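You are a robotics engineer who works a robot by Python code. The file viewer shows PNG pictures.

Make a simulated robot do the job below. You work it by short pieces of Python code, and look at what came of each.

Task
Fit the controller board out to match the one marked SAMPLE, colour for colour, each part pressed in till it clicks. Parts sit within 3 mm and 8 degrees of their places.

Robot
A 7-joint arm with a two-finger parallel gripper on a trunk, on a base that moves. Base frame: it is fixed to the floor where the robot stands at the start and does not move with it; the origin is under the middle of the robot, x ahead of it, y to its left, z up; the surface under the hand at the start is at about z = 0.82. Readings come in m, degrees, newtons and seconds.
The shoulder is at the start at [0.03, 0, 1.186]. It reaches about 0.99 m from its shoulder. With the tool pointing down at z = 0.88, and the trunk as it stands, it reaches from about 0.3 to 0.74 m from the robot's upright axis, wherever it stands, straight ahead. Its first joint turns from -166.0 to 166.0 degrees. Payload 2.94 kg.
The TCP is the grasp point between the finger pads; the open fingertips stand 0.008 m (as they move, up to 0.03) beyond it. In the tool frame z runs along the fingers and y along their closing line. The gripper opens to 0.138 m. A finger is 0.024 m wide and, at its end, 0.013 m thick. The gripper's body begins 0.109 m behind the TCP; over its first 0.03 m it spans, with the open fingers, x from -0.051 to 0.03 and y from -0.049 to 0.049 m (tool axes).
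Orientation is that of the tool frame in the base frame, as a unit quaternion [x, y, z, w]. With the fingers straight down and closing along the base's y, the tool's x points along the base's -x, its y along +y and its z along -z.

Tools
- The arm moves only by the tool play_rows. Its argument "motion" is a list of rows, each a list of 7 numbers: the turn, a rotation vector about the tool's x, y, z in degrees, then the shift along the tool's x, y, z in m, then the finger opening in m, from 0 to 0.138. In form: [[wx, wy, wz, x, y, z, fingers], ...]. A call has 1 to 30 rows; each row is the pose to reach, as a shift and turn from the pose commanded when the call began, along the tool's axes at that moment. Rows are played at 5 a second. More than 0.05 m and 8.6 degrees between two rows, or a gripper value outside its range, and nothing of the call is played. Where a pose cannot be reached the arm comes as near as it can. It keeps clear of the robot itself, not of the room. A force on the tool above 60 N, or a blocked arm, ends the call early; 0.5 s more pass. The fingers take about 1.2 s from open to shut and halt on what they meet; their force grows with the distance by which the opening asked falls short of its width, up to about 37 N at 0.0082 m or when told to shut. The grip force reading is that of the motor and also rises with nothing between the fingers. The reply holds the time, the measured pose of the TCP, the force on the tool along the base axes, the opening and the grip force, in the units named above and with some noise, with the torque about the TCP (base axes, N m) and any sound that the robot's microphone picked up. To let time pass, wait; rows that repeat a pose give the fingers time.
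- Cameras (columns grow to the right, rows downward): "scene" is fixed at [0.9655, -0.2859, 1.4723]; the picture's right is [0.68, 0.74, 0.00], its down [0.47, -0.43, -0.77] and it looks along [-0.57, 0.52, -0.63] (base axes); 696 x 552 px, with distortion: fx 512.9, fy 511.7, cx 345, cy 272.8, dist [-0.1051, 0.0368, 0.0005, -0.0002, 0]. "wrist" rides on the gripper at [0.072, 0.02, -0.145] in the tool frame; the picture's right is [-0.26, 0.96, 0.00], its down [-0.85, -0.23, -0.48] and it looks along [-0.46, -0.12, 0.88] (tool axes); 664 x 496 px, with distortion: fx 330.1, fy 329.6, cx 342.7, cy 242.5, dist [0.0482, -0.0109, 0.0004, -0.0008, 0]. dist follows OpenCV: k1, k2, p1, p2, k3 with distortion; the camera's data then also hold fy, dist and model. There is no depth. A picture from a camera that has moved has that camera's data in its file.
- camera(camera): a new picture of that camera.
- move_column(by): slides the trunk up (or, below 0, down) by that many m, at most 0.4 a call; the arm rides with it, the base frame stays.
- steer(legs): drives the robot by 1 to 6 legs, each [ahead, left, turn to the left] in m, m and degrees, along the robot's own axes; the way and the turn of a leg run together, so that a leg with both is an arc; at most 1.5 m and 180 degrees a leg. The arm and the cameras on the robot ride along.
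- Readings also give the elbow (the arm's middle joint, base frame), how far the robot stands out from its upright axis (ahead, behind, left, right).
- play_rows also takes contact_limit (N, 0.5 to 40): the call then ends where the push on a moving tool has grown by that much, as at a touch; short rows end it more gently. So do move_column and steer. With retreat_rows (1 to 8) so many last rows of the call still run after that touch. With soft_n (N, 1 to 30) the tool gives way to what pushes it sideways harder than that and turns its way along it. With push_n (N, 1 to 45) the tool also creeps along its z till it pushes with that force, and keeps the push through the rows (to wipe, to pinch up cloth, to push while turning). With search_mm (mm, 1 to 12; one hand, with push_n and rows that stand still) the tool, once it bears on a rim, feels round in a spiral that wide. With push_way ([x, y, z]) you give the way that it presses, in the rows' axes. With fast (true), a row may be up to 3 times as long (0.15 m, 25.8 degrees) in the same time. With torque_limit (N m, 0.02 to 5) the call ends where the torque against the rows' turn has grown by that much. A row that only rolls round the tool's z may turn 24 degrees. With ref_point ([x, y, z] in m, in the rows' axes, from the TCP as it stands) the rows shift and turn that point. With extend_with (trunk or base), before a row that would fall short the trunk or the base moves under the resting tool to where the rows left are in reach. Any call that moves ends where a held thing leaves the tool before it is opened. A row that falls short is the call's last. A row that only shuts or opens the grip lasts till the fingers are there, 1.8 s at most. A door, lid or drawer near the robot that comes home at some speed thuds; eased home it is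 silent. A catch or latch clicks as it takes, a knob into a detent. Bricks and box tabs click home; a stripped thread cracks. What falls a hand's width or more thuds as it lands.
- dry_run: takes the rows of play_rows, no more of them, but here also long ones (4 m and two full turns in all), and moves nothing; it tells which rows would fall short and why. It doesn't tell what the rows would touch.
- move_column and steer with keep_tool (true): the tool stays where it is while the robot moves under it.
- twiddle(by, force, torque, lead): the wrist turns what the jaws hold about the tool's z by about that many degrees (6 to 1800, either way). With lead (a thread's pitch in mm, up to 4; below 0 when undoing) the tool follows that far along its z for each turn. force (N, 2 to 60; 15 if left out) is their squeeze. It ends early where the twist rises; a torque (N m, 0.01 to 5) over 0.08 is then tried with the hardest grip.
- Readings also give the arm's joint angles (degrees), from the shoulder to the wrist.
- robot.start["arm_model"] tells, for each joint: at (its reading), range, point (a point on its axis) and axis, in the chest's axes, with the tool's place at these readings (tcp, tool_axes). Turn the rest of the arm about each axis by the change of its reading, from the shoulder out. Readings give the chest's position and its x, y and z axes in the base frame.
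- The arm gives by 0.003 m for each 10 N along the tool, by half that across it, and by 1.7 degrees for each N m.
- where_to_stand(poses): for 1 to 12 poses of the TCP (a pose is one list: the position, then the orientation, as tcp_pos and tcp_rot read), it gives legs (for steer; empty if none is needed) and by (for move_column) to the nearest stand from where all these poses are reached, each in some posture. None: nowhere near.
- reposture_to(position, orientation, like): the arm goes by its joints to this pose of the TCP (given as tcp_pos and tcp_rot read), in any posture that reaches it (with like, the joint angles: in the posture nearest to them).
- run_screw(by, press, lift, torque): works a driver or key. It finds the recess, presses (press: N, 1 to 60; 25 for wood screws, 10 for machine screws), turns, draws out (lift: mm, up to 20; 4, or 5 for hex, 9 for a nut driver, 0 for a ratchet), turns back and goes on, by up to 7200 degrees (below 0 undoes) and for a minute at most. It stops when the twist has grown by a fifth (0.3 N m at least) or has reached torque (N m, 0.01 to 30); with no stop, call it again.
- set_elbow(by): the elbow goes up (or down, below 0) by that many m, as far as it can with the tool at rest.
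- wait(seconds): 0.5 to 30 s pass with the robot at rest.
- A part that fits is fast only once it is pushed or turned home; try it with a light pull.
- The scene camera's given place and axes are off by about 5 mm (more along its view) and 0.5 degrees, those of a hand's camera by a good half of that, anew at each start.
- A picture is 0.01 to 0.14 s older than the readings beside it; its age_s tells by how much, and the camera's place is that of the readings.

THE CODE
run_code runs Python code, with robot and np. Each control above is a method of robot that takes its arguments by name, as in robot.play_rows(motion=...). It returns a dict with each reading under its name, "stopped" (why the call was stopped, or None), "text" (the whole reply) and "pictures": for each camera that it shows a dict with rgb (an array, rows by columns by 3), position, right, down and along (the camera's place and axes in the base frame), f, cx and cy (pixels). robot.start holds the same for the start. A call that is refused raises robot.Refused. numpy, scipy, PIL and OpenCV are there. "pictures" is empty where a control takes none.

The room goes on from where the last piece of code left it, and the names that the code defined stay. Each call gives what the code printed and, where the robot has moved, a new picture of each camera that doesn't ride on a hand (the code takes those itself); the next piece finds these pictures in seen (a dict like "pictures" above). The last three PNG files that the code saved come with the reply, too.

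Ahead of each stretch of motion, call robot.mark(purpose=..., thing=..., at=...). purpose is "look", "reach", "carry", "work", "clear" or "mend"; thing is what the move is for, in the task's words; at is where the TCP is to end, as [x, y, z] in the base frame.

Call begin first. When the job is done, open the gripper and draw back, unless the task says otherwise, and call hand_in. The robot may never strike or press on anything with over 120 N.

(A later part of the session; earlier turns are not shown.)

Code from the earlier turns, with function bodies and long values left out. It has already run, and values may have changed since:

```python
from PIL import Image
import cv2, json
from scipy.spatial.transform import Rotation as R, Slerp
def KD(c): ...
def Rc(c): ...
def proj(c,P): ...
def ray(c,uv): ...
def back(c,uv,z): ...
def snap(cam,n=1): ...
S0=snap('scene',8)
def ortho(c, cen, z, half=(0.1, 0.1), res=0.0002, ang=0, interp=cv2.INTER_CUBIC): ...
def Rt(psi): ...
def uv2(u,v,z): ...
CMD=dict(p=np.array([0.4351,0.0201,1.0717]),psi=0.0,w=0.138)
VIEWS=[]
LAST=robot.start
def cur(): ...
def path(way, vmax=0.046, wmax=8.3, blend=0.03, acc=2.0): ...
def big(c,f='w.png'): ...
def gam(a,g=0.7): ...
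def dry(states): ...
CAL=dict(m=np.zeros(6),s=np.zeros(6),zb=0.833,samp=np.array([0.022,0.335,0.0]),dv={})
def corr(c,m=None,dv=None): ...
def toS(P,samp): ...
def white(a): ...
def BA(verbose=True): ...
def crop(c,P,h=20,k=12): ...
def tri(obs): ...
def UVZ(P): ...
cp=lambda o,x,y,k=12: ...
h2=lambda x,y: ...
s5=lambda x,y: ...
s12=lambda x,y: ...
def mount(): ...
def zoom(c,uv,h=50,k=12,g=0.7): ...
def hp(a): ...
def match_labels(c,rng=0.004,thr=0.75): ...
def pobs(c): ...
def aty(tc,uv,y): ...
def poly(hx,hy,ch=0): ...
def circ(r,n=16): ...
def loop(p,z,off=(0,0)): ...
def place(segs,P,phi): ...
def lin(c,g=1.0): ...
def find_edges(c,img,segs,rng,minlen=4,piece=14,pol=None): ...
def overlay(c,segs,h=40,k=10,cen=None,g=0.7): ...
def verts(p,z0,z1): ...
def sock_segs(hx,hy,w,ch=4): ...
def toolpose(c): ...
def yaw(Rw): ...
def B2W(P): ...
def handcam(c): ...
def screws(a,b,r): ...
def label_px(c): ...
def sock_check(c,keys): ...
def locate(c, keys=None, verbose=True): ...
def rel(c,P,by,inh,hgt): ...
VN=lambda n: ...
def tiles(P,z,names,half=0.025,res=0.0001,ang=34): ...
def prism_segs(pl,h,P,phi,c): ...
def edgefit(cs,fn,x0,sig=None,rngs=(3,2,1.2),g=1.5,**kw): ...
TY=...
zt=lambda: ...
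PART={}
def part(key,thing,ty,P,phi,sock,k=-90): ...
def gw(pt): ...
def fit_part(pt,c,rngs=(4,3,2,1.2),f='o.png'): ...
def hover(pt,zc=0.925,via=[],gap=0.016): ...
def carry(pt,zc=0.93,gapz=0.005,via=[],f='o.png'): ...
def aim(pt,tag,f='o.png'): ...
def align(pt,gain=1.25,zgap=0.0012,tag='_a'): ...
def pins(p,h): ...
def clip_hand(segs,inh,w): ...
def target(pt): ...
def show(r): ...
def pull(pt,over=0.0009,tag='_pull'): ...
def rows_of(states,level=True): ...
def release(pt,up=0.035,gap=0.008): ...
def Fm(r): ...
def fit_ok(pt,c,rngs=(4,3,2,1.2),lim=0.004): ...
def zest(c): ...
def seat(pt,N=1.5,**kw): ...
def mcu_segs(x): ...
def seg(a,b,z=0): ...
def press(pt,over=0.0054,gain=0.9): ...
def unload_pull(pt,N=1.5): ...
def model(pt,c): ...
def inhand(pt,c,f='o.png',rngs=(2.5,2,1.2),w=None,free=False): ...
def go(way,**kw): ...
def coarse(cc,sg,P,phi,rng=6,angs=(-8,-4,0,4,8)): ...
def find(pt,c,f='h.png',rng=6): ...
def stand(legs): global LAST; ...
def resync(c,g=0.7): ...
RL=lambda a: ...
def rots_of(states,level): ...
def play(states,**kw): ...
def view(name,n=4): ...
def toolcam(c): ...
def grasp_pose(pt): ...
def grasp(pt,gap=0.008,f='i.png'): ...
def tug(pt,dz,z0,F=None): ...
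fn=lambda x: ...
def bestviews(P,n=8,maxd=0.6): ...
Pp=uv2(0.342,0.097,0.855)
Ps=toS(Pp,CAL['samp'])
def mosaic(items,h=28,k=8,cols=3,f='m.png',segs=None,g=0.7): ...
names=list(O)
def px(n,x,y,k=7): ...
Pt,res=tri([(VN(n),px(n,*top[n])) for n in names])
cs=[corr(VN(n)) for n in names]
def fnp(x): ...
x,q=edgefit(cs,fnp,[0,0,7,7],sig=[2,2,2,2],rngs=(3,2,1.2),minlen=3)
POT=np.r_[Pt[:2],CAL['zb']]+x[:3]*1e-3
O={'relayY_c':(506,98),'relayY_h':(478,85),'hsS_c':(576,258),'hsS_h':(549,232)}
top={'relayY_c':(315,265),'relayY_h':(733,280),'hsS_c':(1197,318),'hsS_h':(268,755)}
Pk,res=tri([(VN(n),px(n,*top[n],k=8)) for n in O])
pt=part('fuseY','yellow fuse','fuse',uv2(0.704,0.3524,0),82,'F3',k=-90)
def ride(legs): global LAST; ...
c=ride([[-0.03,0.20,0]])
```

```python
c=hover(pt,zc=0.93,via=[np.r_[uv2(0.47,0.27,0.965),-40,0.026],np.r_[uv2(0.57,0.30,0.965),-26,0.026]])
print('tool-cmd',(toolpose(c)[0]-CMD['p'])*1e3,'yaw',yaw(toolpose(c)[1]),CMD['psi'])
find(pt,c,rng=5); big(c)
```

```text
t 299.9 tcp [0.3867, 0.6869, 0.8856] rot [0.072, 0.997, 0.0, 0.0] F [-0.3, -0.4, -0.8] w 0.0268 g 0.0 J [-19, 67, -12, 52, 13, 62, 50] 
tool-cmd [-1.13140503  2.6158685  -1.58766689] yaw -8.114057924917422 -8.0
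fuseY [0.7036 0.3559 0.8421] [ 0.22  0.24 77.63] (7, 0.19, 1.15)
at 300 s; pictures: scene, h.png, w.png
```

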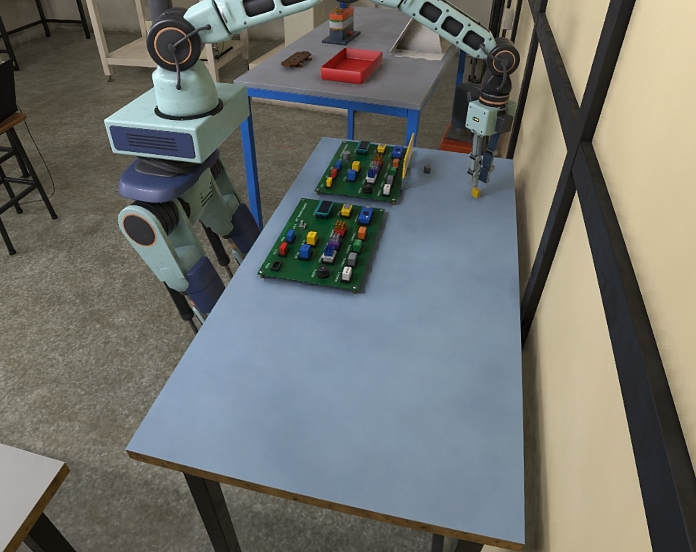

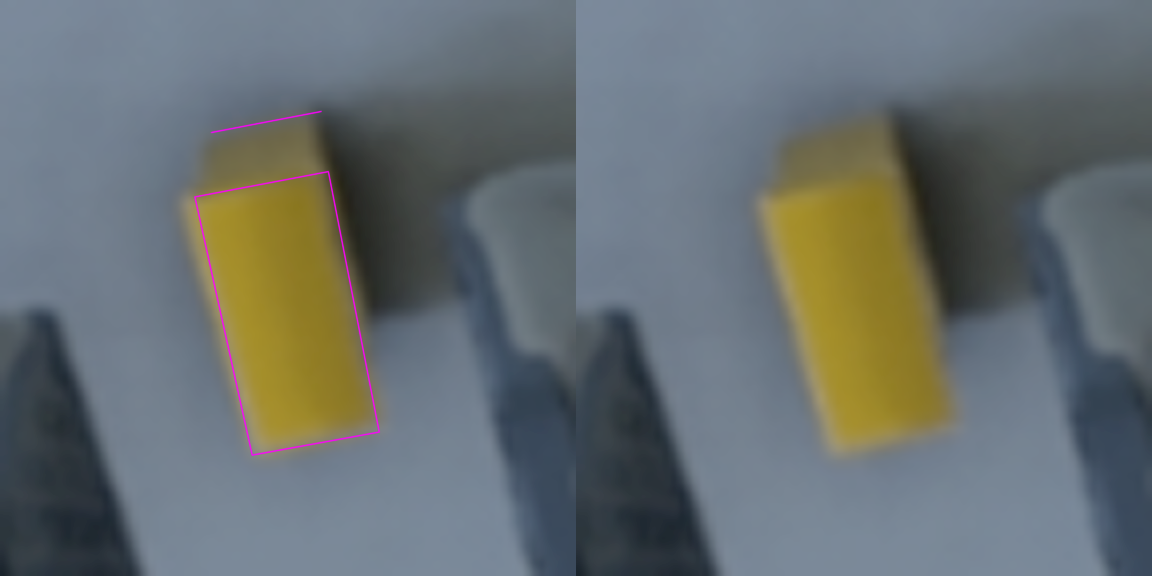

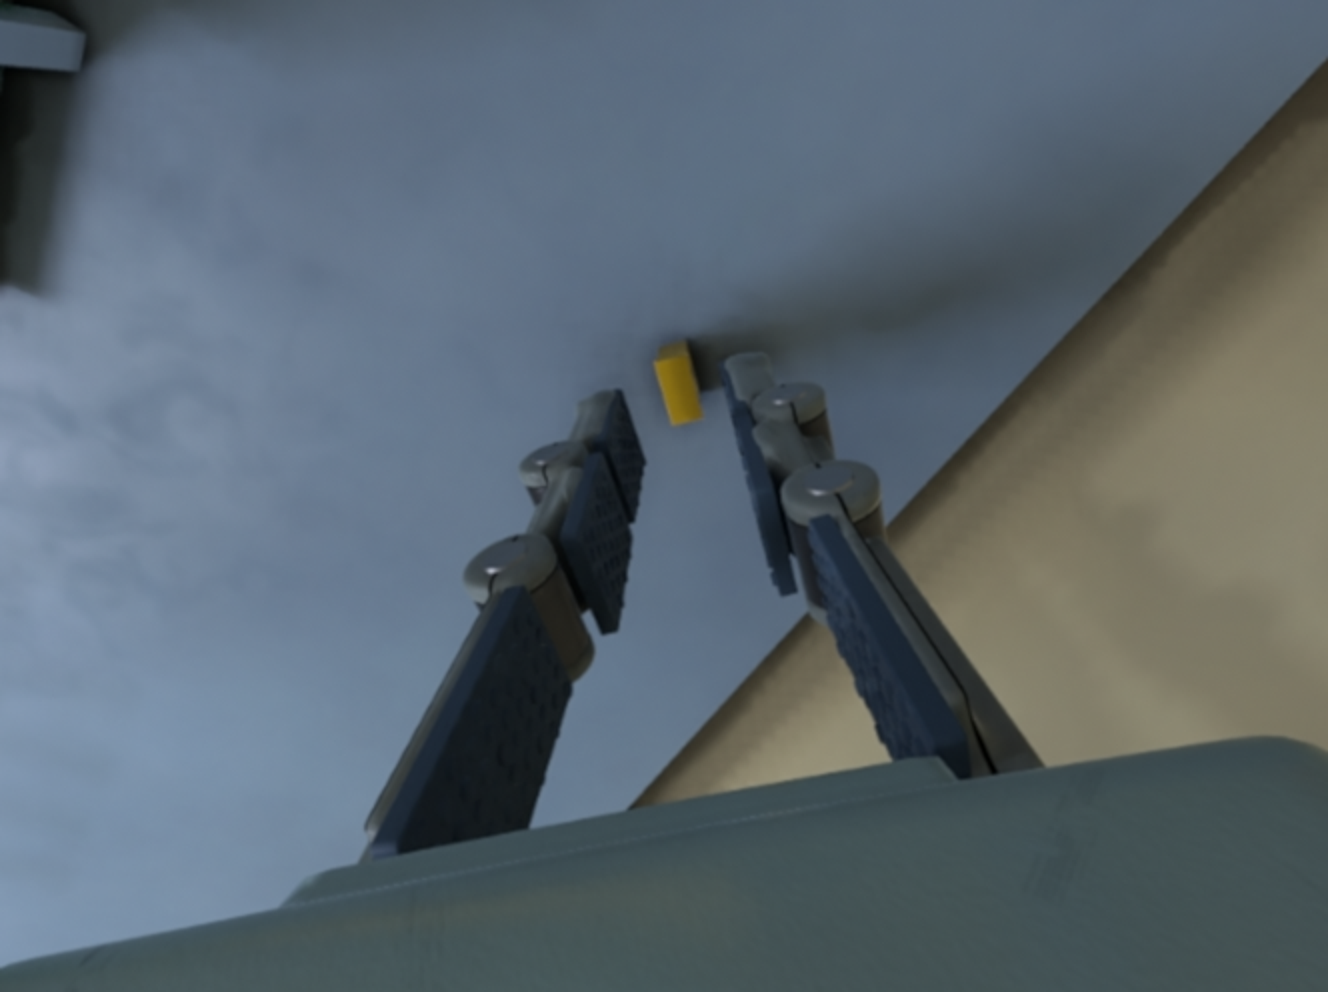

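```python
cc=corr(c)
im=ortho(cc,pt['P'],pt['P'][2],(0.018,0.018),0.00005,82-90).astype(np.float32)
Y=im@[0.299,0.587,0.114]; Cb=im[...,0]-im[...,2]
def nz(a): return np.repeat(((a-a.min())/(a.max()-a.min())*255).astype(np.uint8)[...,None],3,2)
ims=[np.ascontiguousarray(a) for a in(nz(np.clip(Y,70,130)),nz(Cb))]
for a in ims:
    cv2.rectangle(a,(360-100,360-210),(360+100,360+210),(255,0,255),1)
Image.fromarray(np.hstack(ims)).save('a.png')
for y in range(180,560,40):
    row=Cb[y]; t=(row.max()+row[:120].mean())/2; i=np.where(row>t)[0]; t2=(row.max()+row[500:560].mean())/2; j=np.where(row>t2)[0]; print(y,i[0],j[-1])
```

```text
180 276 465
220 275 465
260 275 466
300 272 465
340 267 464
380 265 463
420 266 464
460 266 463
500 265 463
540 264 462
at 300 s; pictures: a.png
```

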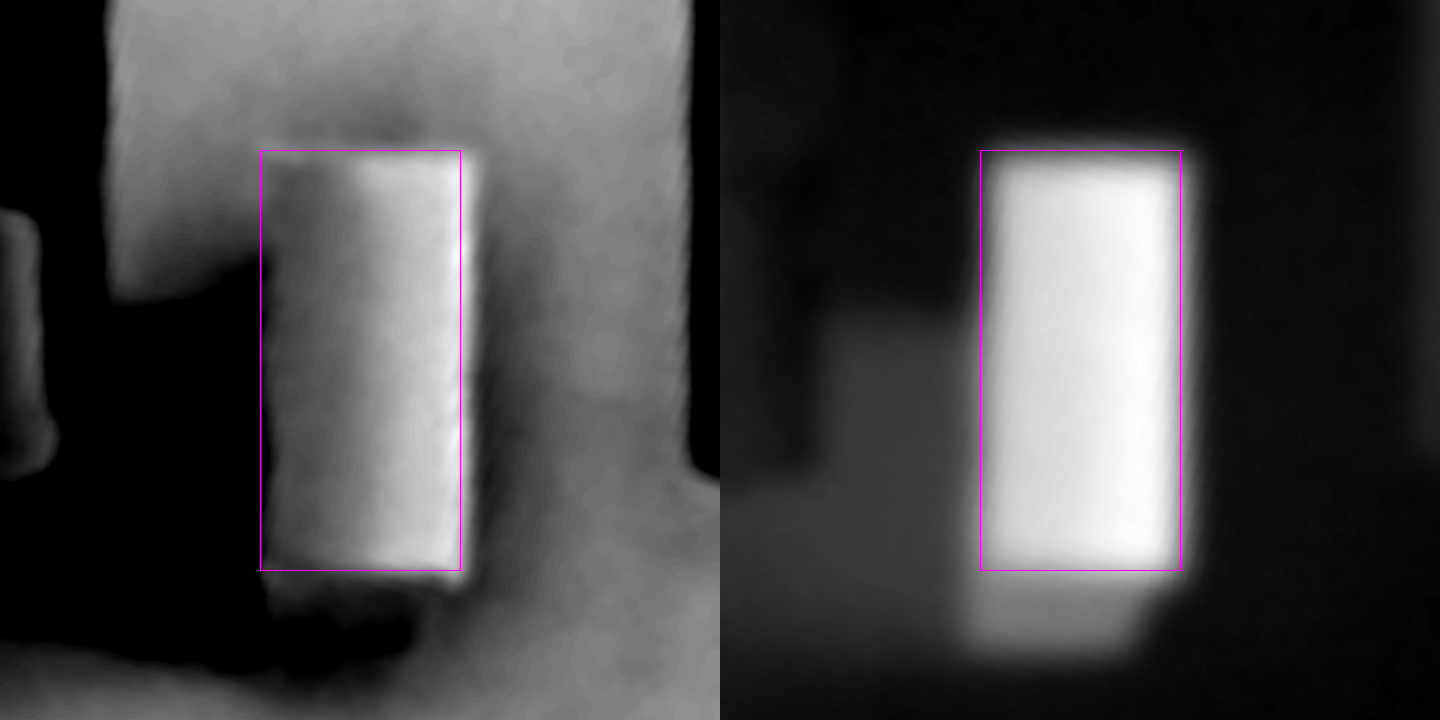

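```python
pt['phi']=81.3; pt['P']=pt['P']+R.from_euler('z',-8,degrees=True).apply([-0.00015,-0.00035,0])
print('read-cmd',(np.array(c['read']['tcp_pos'])-CMD['p'])*1e3)
resync(c); print('tool-cmd',(toolpose(c)[0]-CMD['p'])*1e3)
grasp(pt)
```

```text
read-cmd [ 0.1171281   1.07535539 -0.71068804]
tool-cmd [-0.77640811  1.32394014 -0.78324266]
t 301.0 tcp [0.3843, 0.6868, 0.8604] rot [0.076, 0.997, 0.001, 0.0] F [-0.2, 0.0, -0.2] w 0.0189 g 0.0 J [-19, 69, -12, 52, 13, 59, 50] 
in hand [1.01, -0.07, -17.28, 90.21] (7, 0.09, 0.6)
t 301.7 tcp [0.3843, 0.6868, 0.8604] rot [0.076, 0.997, 0.001, 0.0] F [-0.08, -0.19, 0.24] w 0.0098 g 37.1 J [-19, 69, -12, 52, 13, 59, 50] 
in hand [0.93, 0.1, -17.28, 90.0] (2, 0.02, 0.02)
at 302 s; pictures: scene, g.png, i.png
```

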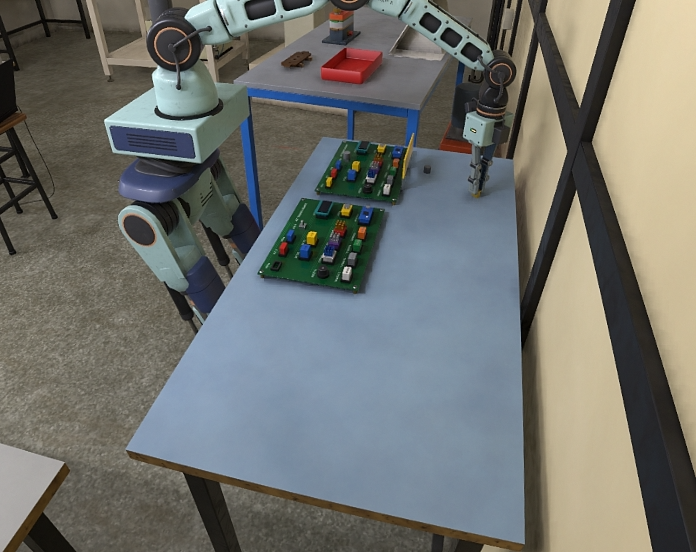

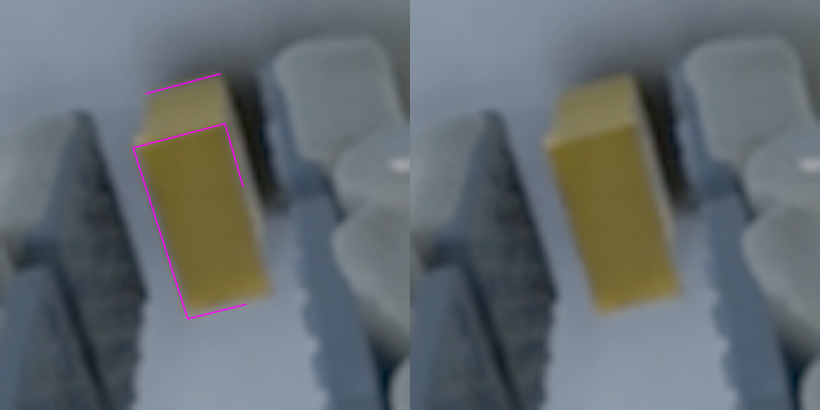

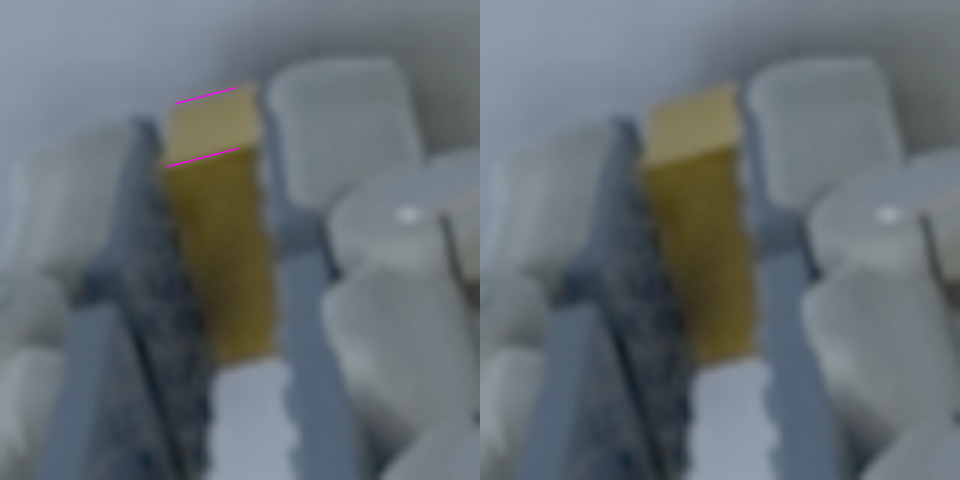

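```python
c=carry(pt,zc=0.93); big(c)
```

```text
t 305.6 tcp [0.3002, 0.1489, 0.8839] rot [0.467, 0.884, -0.003, 0.0] F [0.1, 0.7, -0.1] w 0.0098 g 36.8 J [25, 33, -19, 128, 27, 22, 24] 
fuseY_s 7 labels, rms 0.06 [ 0.79 -0.3   0.21] [-0.09 -0.    0.02]
tool-cmd [ 0.6 -0.  -0.3] read-cmd [ 0.6  0.4 -0. ] bottom-socket [ 0.45 -0.18  4.74] yaw 0.29 tilt [-0.21 -0.26]
at 306 s; pictures: scene, o.png, w.png
```

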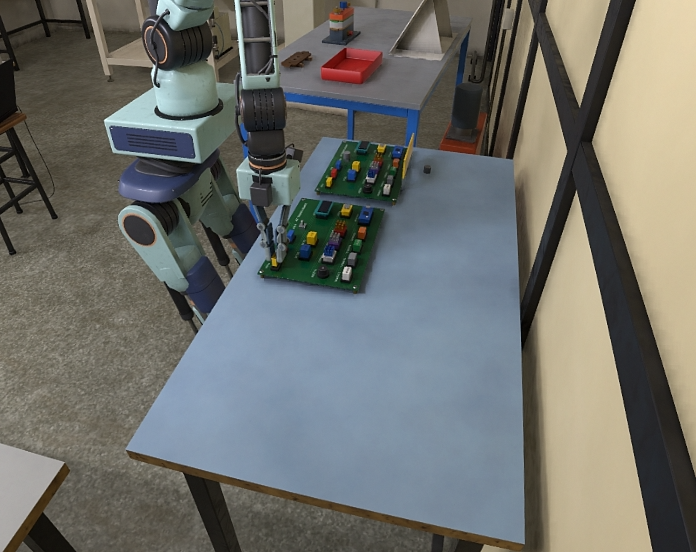

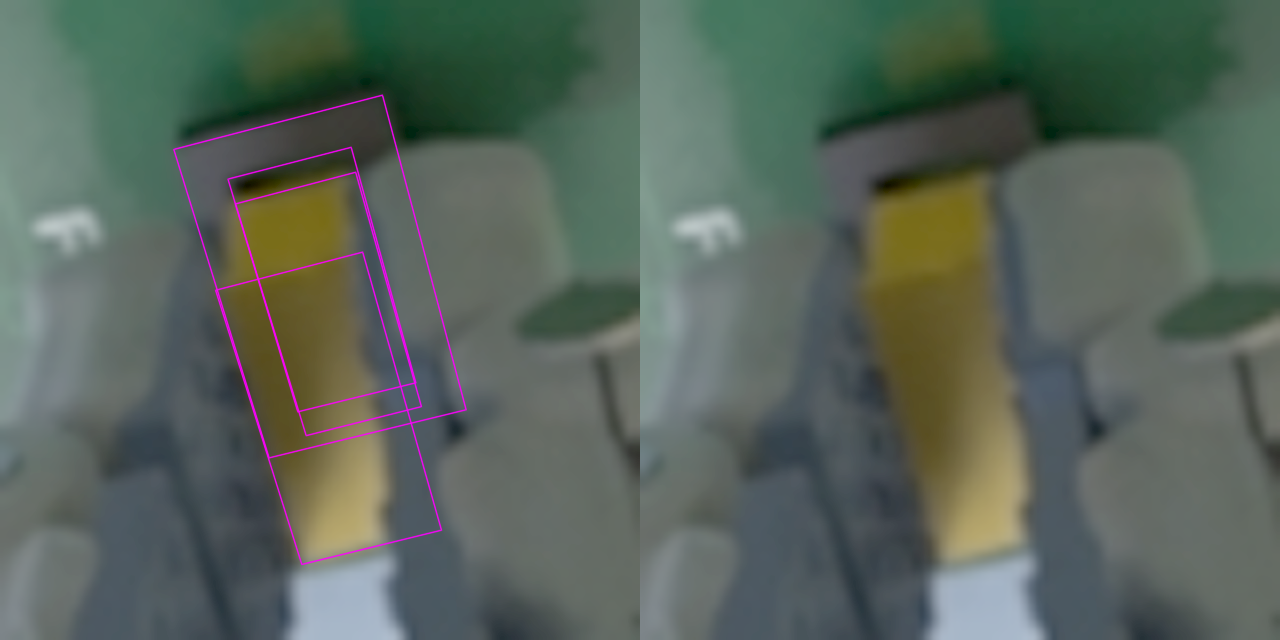

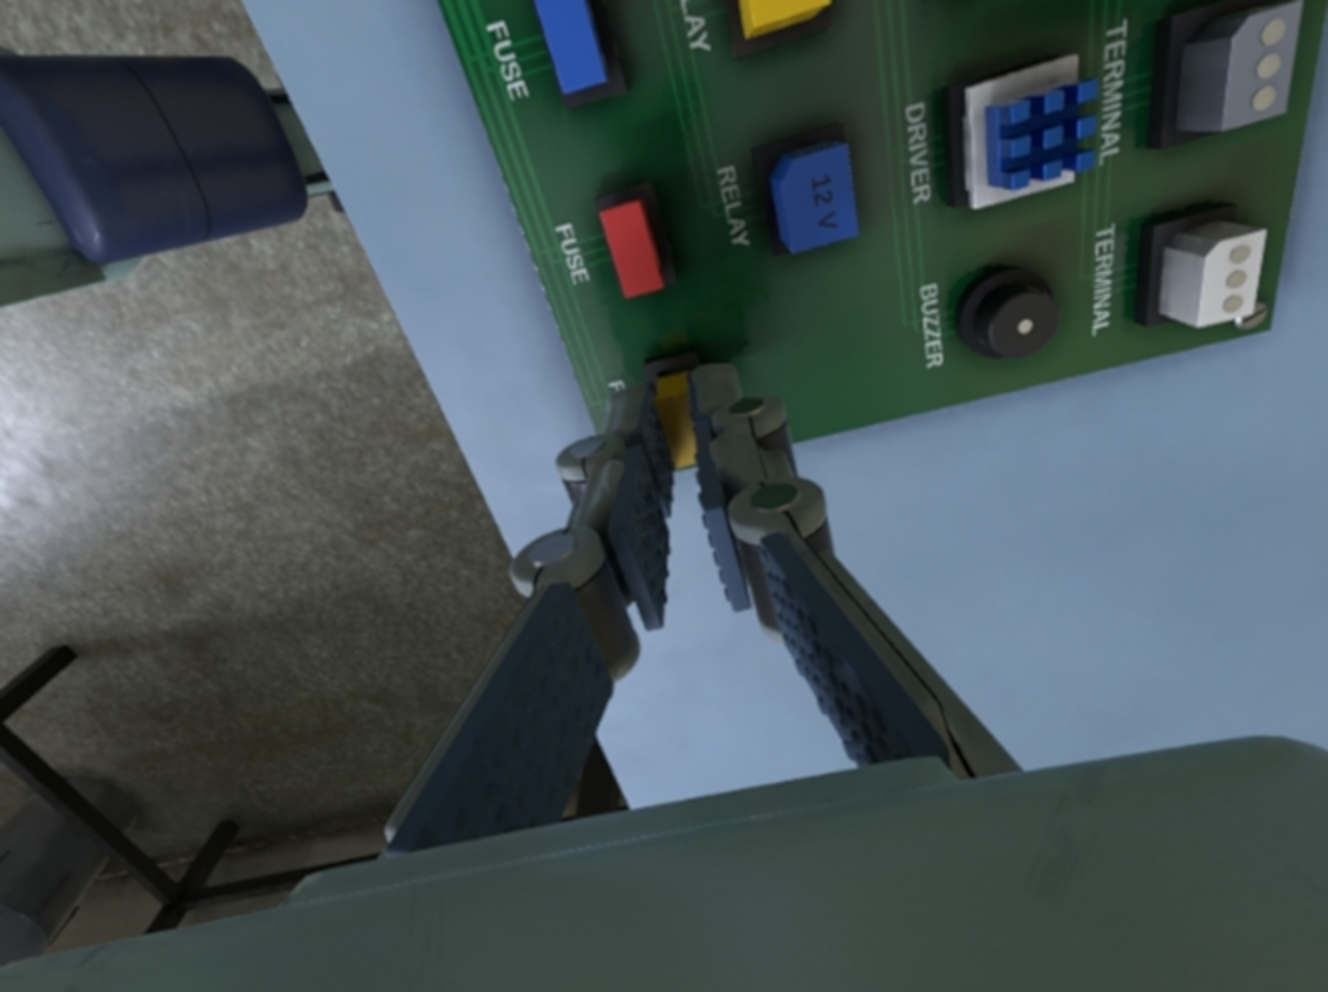

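```python
r=seat(pt,N=1.0,gain=0.9)
print([(k,(PART[k]['d']*1e3).round(2).tolist()) for k in PART if 'd' in PART[k]])
```

```text
t 307.7 tcp [0.3009, 0.1495, 0.8742] rot [0.471, 0.882, 0.001, 0.001] F [-1.41, 2.55, 13.81] w 0.0098 g 36.7 J [27, 35, -17, 128, 29, 20, 22] heard: snap
fuseY_p 5 labels, rms 0.07 [-0.31  0.44 -0.79] [ 0.03  0.07 -0.01]
tool-cmd [ 0.4 -0.1  6.2] read-cmd [2.  0.3 6.4] bottom-socket [ 0.15  0.11 -4.92] yaw -0.24 tilt [0.22 0.02]
t 309.0 tcp [0.3009, 0.1496, 0.8742] rot [0.47, 0.882, 0.0, 0.001] F [-0.37, -0.01, 2.7] w 0.0098 g 36.8 J [26, 35, -17, 128, 28, 20, 23] 
t 310.1 tcp [0.3009, 0.1496, 0.8742] rot [0.47, 0.882, 0.0, 0.001] F [-0.16, -0.39, -3.36] w 0.0098 g 37.2 J [26, 35, -17, 128, 28, 20, 23] 
fuseY_pull140 4 labels, rms 0.03 [ 0.52 -0.34 -0.61] [0.01 0.03 0.09]
tool-cmd [ 0.5 -0.2 -0.3] read-cmd [2.1 0.3 0.1] bottom-socket [ 0.02 -0.01 -5.17] yaw -0.24 tilt [ 0.03 -0.07]
PULL force [-0.16 -0.39 -3.36] rose mm -0.24 None
OK
[('drvR', [-0.38, -0.64, -6.04]), ('hsG', [-0.29, -0.59, -4.27]), ('termG', [-0.07, 0.27, -6.04]), ('drvW', [-0.23, 0.49, -6.27]), ('hsB', [0.1, 0.03, -3.8]), ('mcu', [0.14, -0.32, -5.26]), ('relayB', [-0.03, -0.05, -5.2]), ('termGy', [0.17, -0.18, -5.94]), ('fuseB', [0.2, -0.32, -6.11]), ('fuseR', [0.08, -0.03, -5.43]), ('disp', [0.28, 0.11, -5.84]), ('termO', [0.34, -0.13, -5.66]), ('drvP', [-0.02, -0.07, -5.43]), ('hsS', [0.13, -0.21, -3.84]), ('buz', [-0.54, -0.25, -4.97]), ('rad', [-0.14, 0.12, -5.6]), ('relayY', [-0.05, 0.07, -5.1]), ('fuseY', [0.02, 0.01, -5.17])]
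at 310 s; pictures: scene, p.png
```

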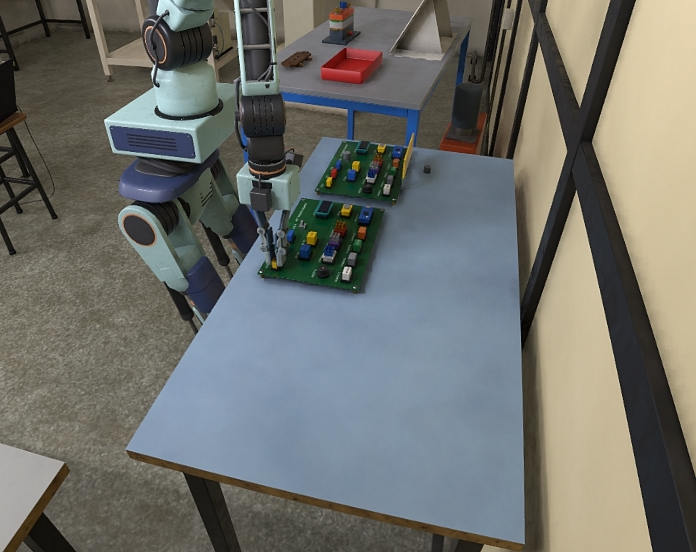

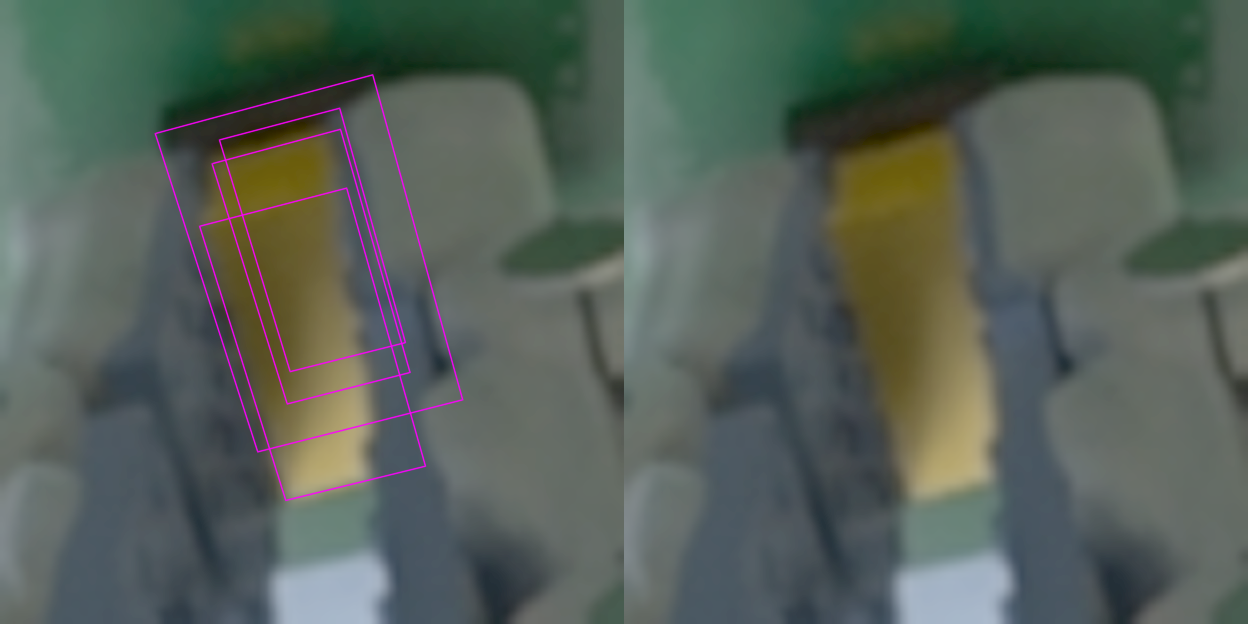

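```python
def cyl_segs(cam,P,r,h,ch=1.0,n=20):
    # silhouette arcs of an upright chamfered cylinder whose top centre is P (mm sizes)
    d=cam['position']-P; a0=np.arctan2(d[1],d[0]); out=[]
    def arc(r,z,a,b,m):
        t=a0+np.radians(np.linspace(a,b,m+1)); k=1+(np.radians(b-a)/m/2)**2/3
        q=np.c_[k*r*np.cos(t),k*r*np.sin(t),np.full(m+1,z)]*1e-3+P; return np.stack([q[:-1],q[1:]],1)
    return np.r_[arc(r,-ch,100,260,8),arc(r,-ch,-80,80,8),arc(r,-h,-60,60,6)]
for n in ('relayY_c','relayY_h','hsS_c','hsS_h'):
    cc=corr(VN(n)); fn=lambda x: cyl_segs(cc,np.r_[Pk[:2]+x[:2]*1e-3,zt()+x[3]*1e-3],x[2],x[3])
    x,q=edgefit(cc,fn,[0,0,10,17],sig=[3,3,1,3],rngs=(3,2,1.5),minlen=2); print(n,x.round(2),q)
    if n=='relayY_c': ims=[]
    ims.append(overlay(cc,fn(x),36,7,proj(cc,Pk-[0,0,0.006])))
Image.fromarray(np.vstack([np.hstack(ims[:2]),np.hstack(ims[2:])])).save('a.png')
Ps=toS(POT,CAL['samp']); cc=corr(VN('sample'))
fn=lambda x: cyl_segs(cc,np.r_[Ps[:2]+x[:2]*1e-3,CAL['zb']+x[2]*1e-3],x[3],17)[:8]
x,q=edgefit(cc,fn,[0,0,27,10],sig=[.1,.1,6,1],minlen=2); print('sample',x,q)
cs=corr(S0); print('S', [proj(cs,np.r_[Ps[:2],CAL['zb']+z*1e-3]).round(1) for z in(24,27,30,33)], np.array([319,127])+(np.array([1120-896,652-448])+.5)/8-.5)
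Image.fromarray(np.hstack([overlay(cc,cyl_segs(cc,np.r_[Ps[:2],CAL['zb']+x[2]*1e-3],x[3],17),24,12),overlay(cs,cyl_segs(cs,np.r_[Ps[:2],CAL['zb']+x[2]*1e-3],x[3],17),16,18)])).save('b.png')
```

```text
relayY_c [-0.2  -1.08  9.4  17.01] (21, 0.1, 0.96)
relayY_h [ 0.99 -0.52  9.32 17.13] (20, 0.12, 0.53)
hsS_c [-0.05 -0.35  9.51 17.02] (21, 0.06, 0.88)
hsS_h [ 1.17 -0.7   9.45 16.84] (22, 0.05, 0.33)
sample [-1.11259976e-02 -6.32528513e-03  2.21067213e+01  9.68161225e+00] (8, 0.1, 0.32)
S [array([347. , 152.6]), array([347. , 151.5]), array([347. , 150.5]), array([347. , 149.4])] [346.5625 152.0625]
at 310 s; pictures: a.png, b.png
```

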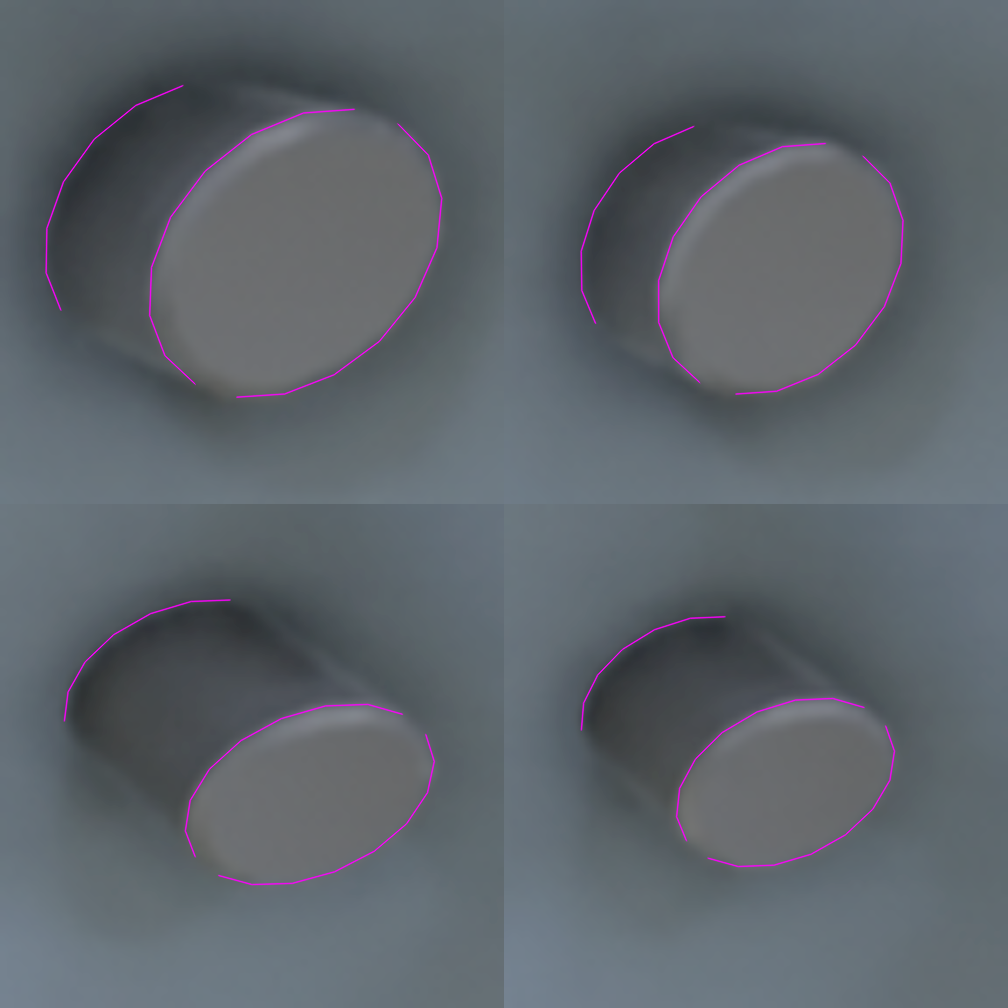

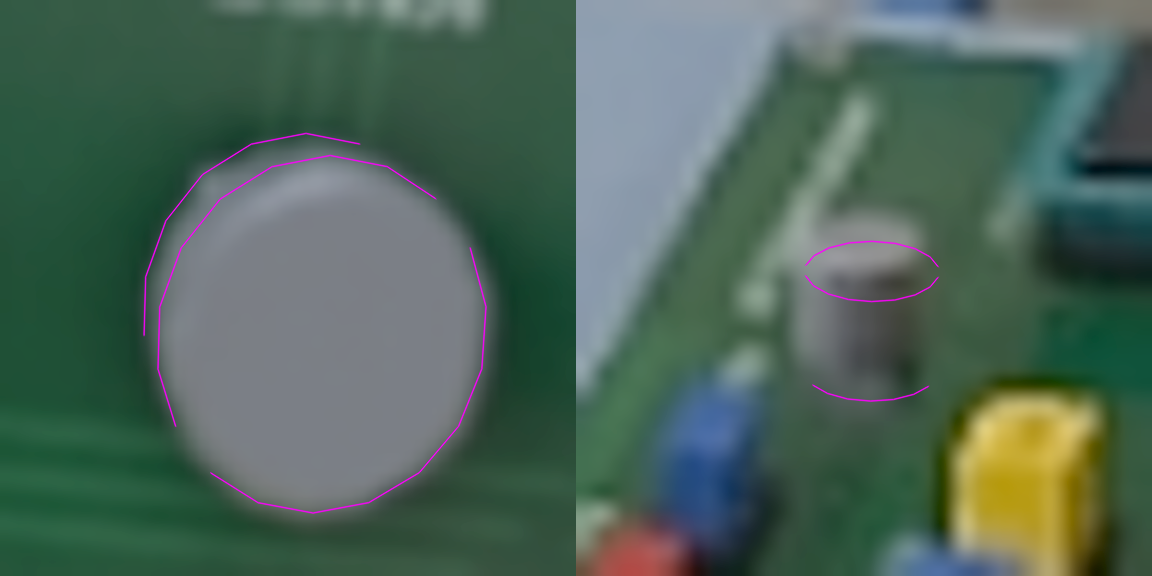

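```python
release(pt,up=0.035)
def arcseg(r,z,a,b,m):
    t=np.radians(np.linspace(a,b,m+1)); k=1+(np.radians(b-a)/m/2)**2/3
    q=np.c_[k*r*np.cos(t),k*r*np.sin(t),np.full(m+1,z)]*1e-3; return np.stack([q[:-1],q[1:]],1)
TY['knob']=dict(pl=circ(9.45,12),h=17.0,d=9,prism=False,round=True,dep=11.0,only=np.r_[arcseg(9.45,-1,-90,90,8),arcseg(9.45,-17,120,225,4)])
pt=part('knob','grey knob','knob',Pk+[0.0005,-0.0006,0],30,'pot',k=0)
pt['tgt']=(np.r_[POT[:2],Pt[2]],34.0)
c=hover(pt,zc=0.95,via=[np.r_[uv2(0.35,-0.015,0.935),-50,0.02],np.r_[uv2(0.525,0.25,0.965),0,0.03],np.r_[uv2(0.572,0.37,0.965),20,0.035]])
print('tool-cmd',(toolpose(c)[0]-CMD['p'])*1e3,'yaw',yaw(toolpose(c)[1]),CMD['psi'])
find(pt,c,rng=4); big(c)
```

```text
t 311.5 tcp [0.3003, 0.1462, 0.9107] rot [0.47, 0.882, 0.0, 0.001] F [0.2, -0.1, 0.4] w 0.0179 g 0.0 J [22, 30, -22, 129, 25, 26, 26] 
t 315.2 tcp [0.2262, 0.689, 0.8846] rot [-0.259, 0.966, -0.002, 0.0] F [0.2, 0.6, 0.5] w 0.0336 g 0.0 J [-28, 52, -3, 84, 3, 45, 27] 
knob_h 2 labels, rms 0.02 [-1.31  0.58  0.05] [-0.01  0.04 -0.14]
tool-cmd [ 0.03501698 -1.17994769  0.64715376] yaw 30.150409593916912 30.0
knob [0.5736 0.4453 0.8398] [ 0.19 -0.11 30.  ] (12, 0.34, 1.27)
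at 315 s; pictures: scene, h.png, w.png
```

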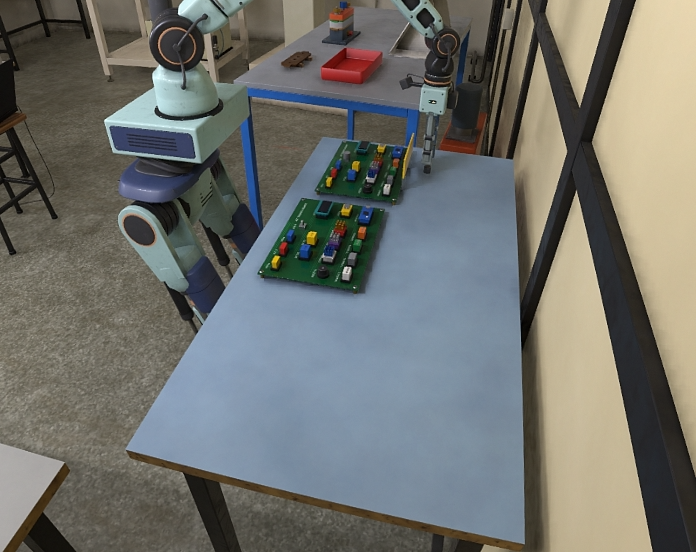

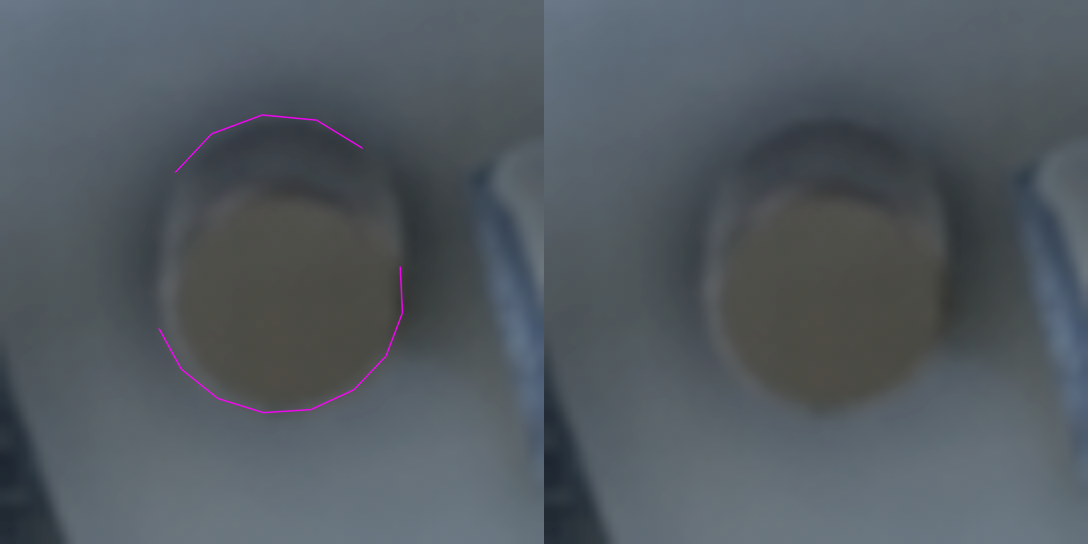

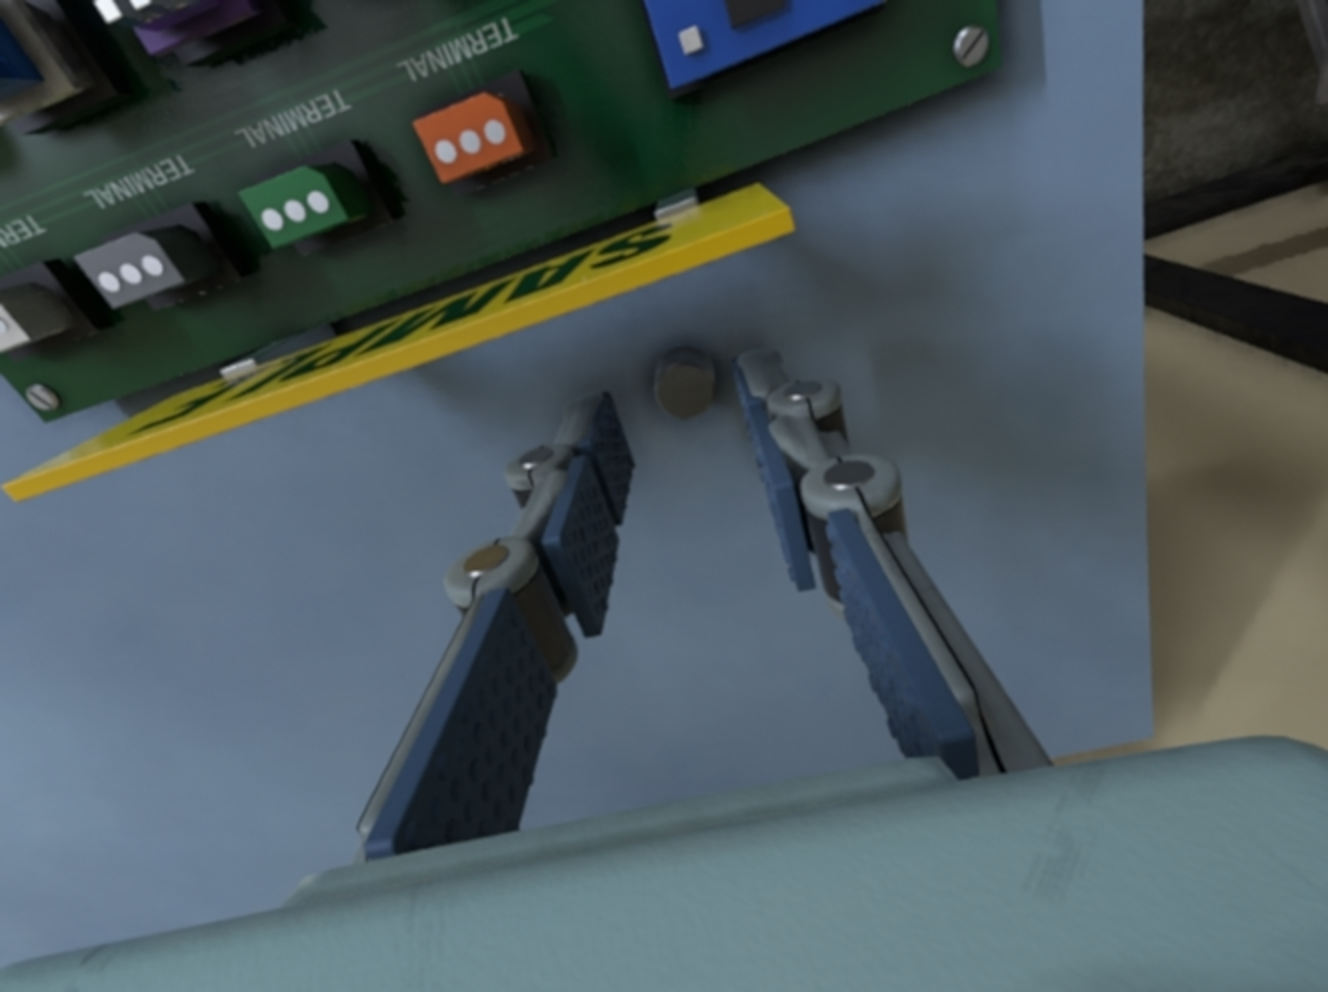

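```python
grasp(pt); big(VIEWS[-1])
```

```text
t 316.4 tcp [0.2264, 0.6886, 0.859] rot [-0.259, 0.966, -0.001, 0.0] F [0.8, 0.1, 1.0] w 0.0278 g 0.1 J [-27, 55, -3, 83, 3, 42, 27] 
in hand [-0.23, 0.23, -18.06, 0.0] (9, 0.23, 0.36)
t 317.1 tcp [0.2265, 0.6887, 0.859] rot [-0.259, 0.966, -0.001, 0.0] F [0.03, -0.21, 0.12] w 0.0188 g 37.0 J [-27, 55, -3, 83, 3, 42, 27] 
in hand [-0.49, 0.16, -18.06, 0.0] (6, 0.33, 0.51)
at 317 s; pictures: scene, g.png, i.png, w.png
```

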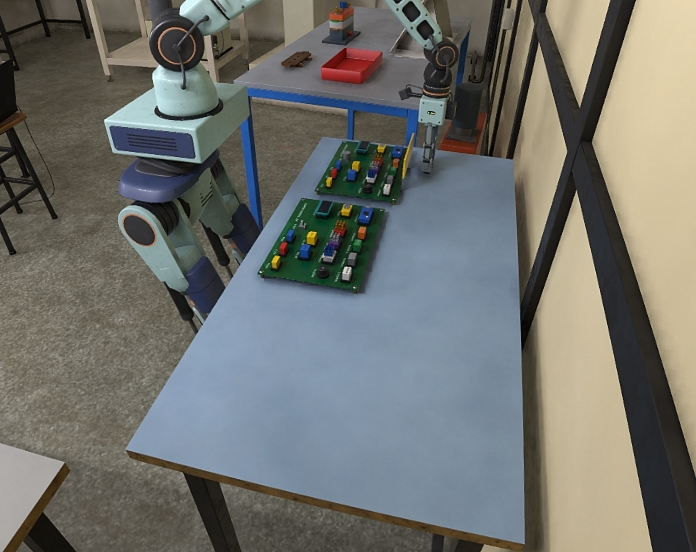

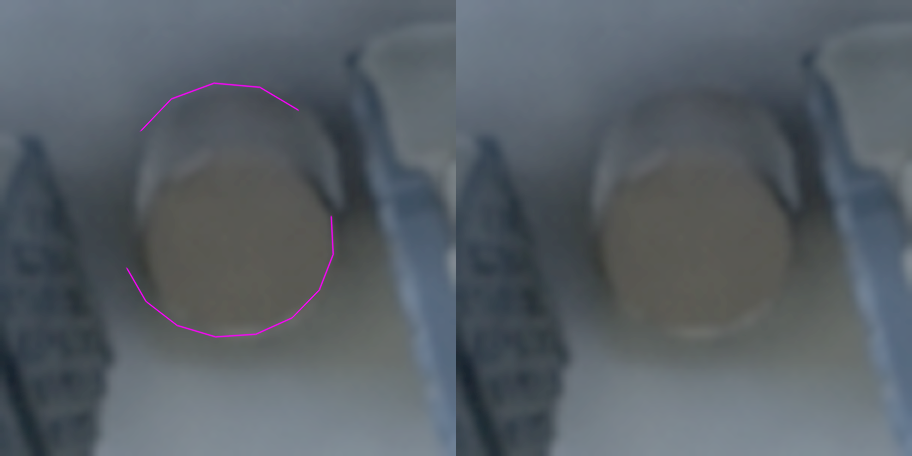

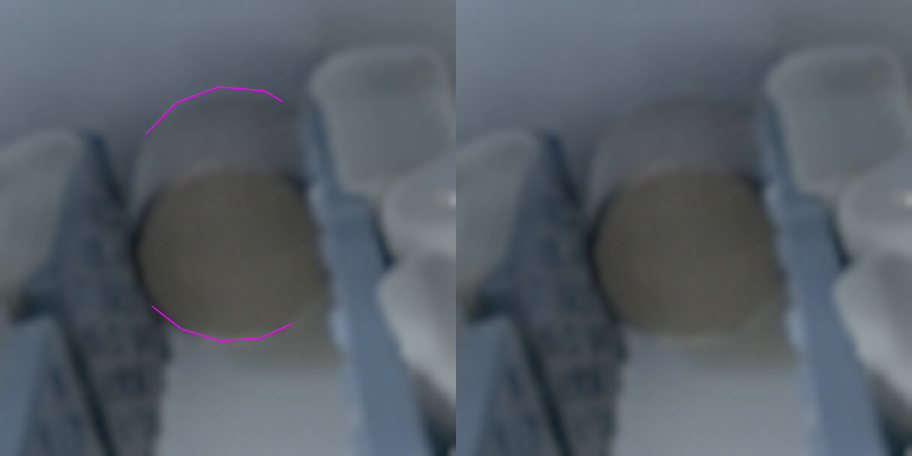

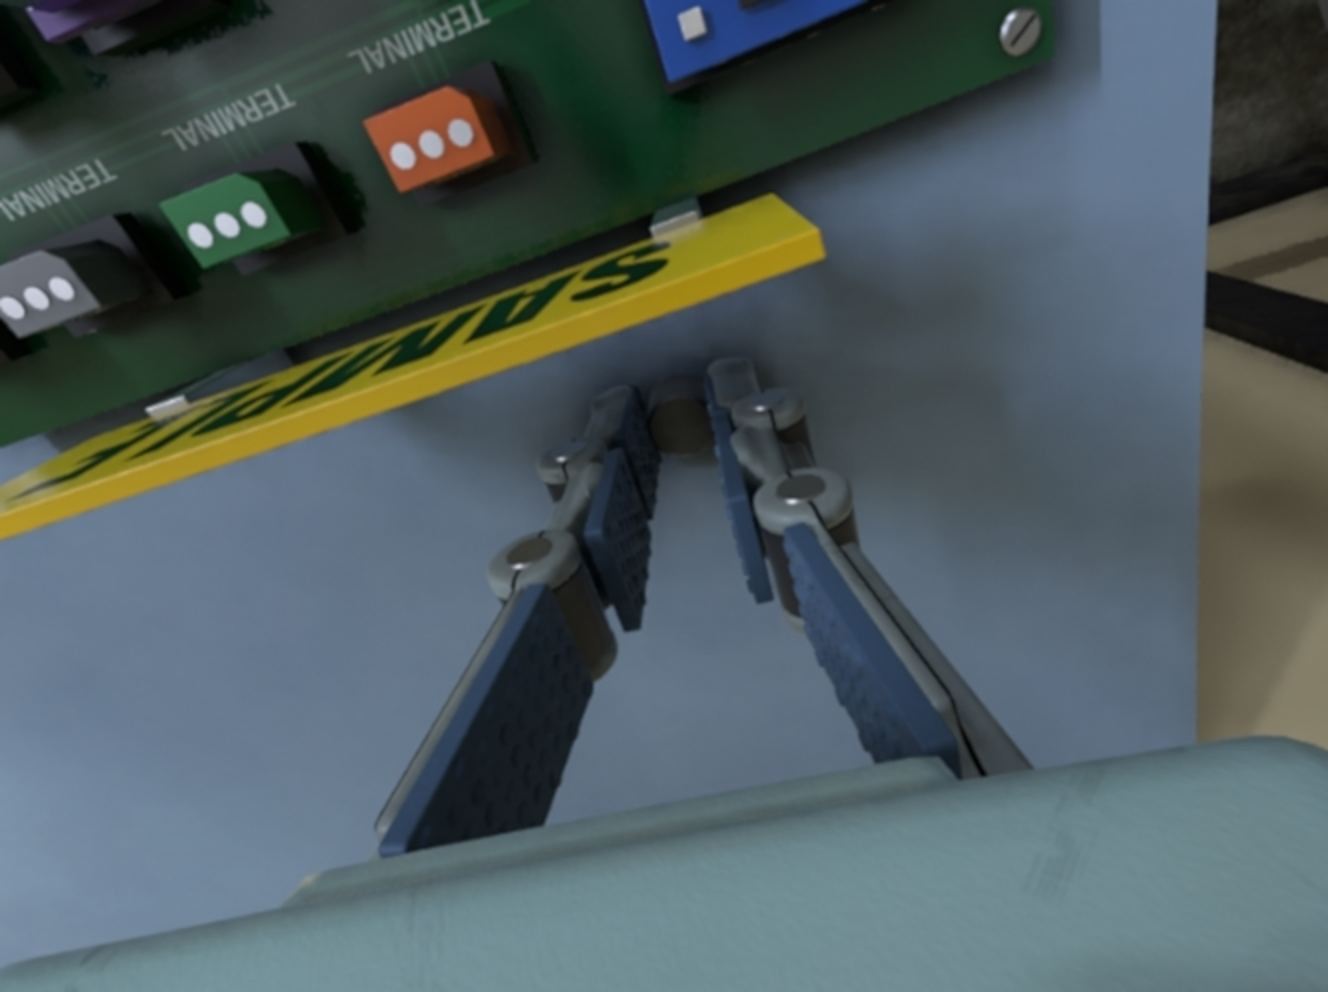

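```python
pt['psi_put']=-20
via=[np.r_[uv2(0.57,0.405,0.978),22,0],np.r_[uv2(0.52,0.30,0.98),8,0]]
d=robot.dry_run(motion=rows_of(via+[np.r_[POT[:2],0.945,-20,0],np.r_[POT[:2],0.872,-20,0]])); print(d['text'][:500])
assert 'short' not in d['text'] or 'no row' in d['text'].lower() or 'none' in d['text'].lower()
c=carry(pt,zc=0.945,via=via); big(c); inh0=pt['inh'].copy(); inhand(pt,c,'i.png',(2,1.5,1.2)); print(inh0,pt['inh'])
```

```text
every row is in reach
t 320.7 tcp [0.2298, 0.2707, 0.8971] rot [0.172, 0.985, -0.001, 0.001] F [0.6, -0.9, -0.9] w 0.0188 g 36.6 J [8, 25, -12, 140, 19, 16, 16] 
knob_s 10 labels, rms 0.06 [ 0.5  -0.15 -0.07] [ 0.01 -0.01 -0.02]
tool-cmd [ 1.5 -0.7  1.2] read-cmd [ 0.2 -0.6  1. ] bottom-socket [ 1.44 -0.9   6.22] yaw -53.79 tilt [-0.05 -0.26]
in hand [0.06, 0.11, -18.06, 0.0] (8, 0.27, 1.08)
[-4.87954973e-01  1.56784345e-01 -1.80585732e+01  1.07357675e-06] [ 5.75006612e-02  1.07369520e-01 -1.80585734e+01  1.49621936e-05]
at 321 s; pictures: scene, o.png, w.png, i.png
```

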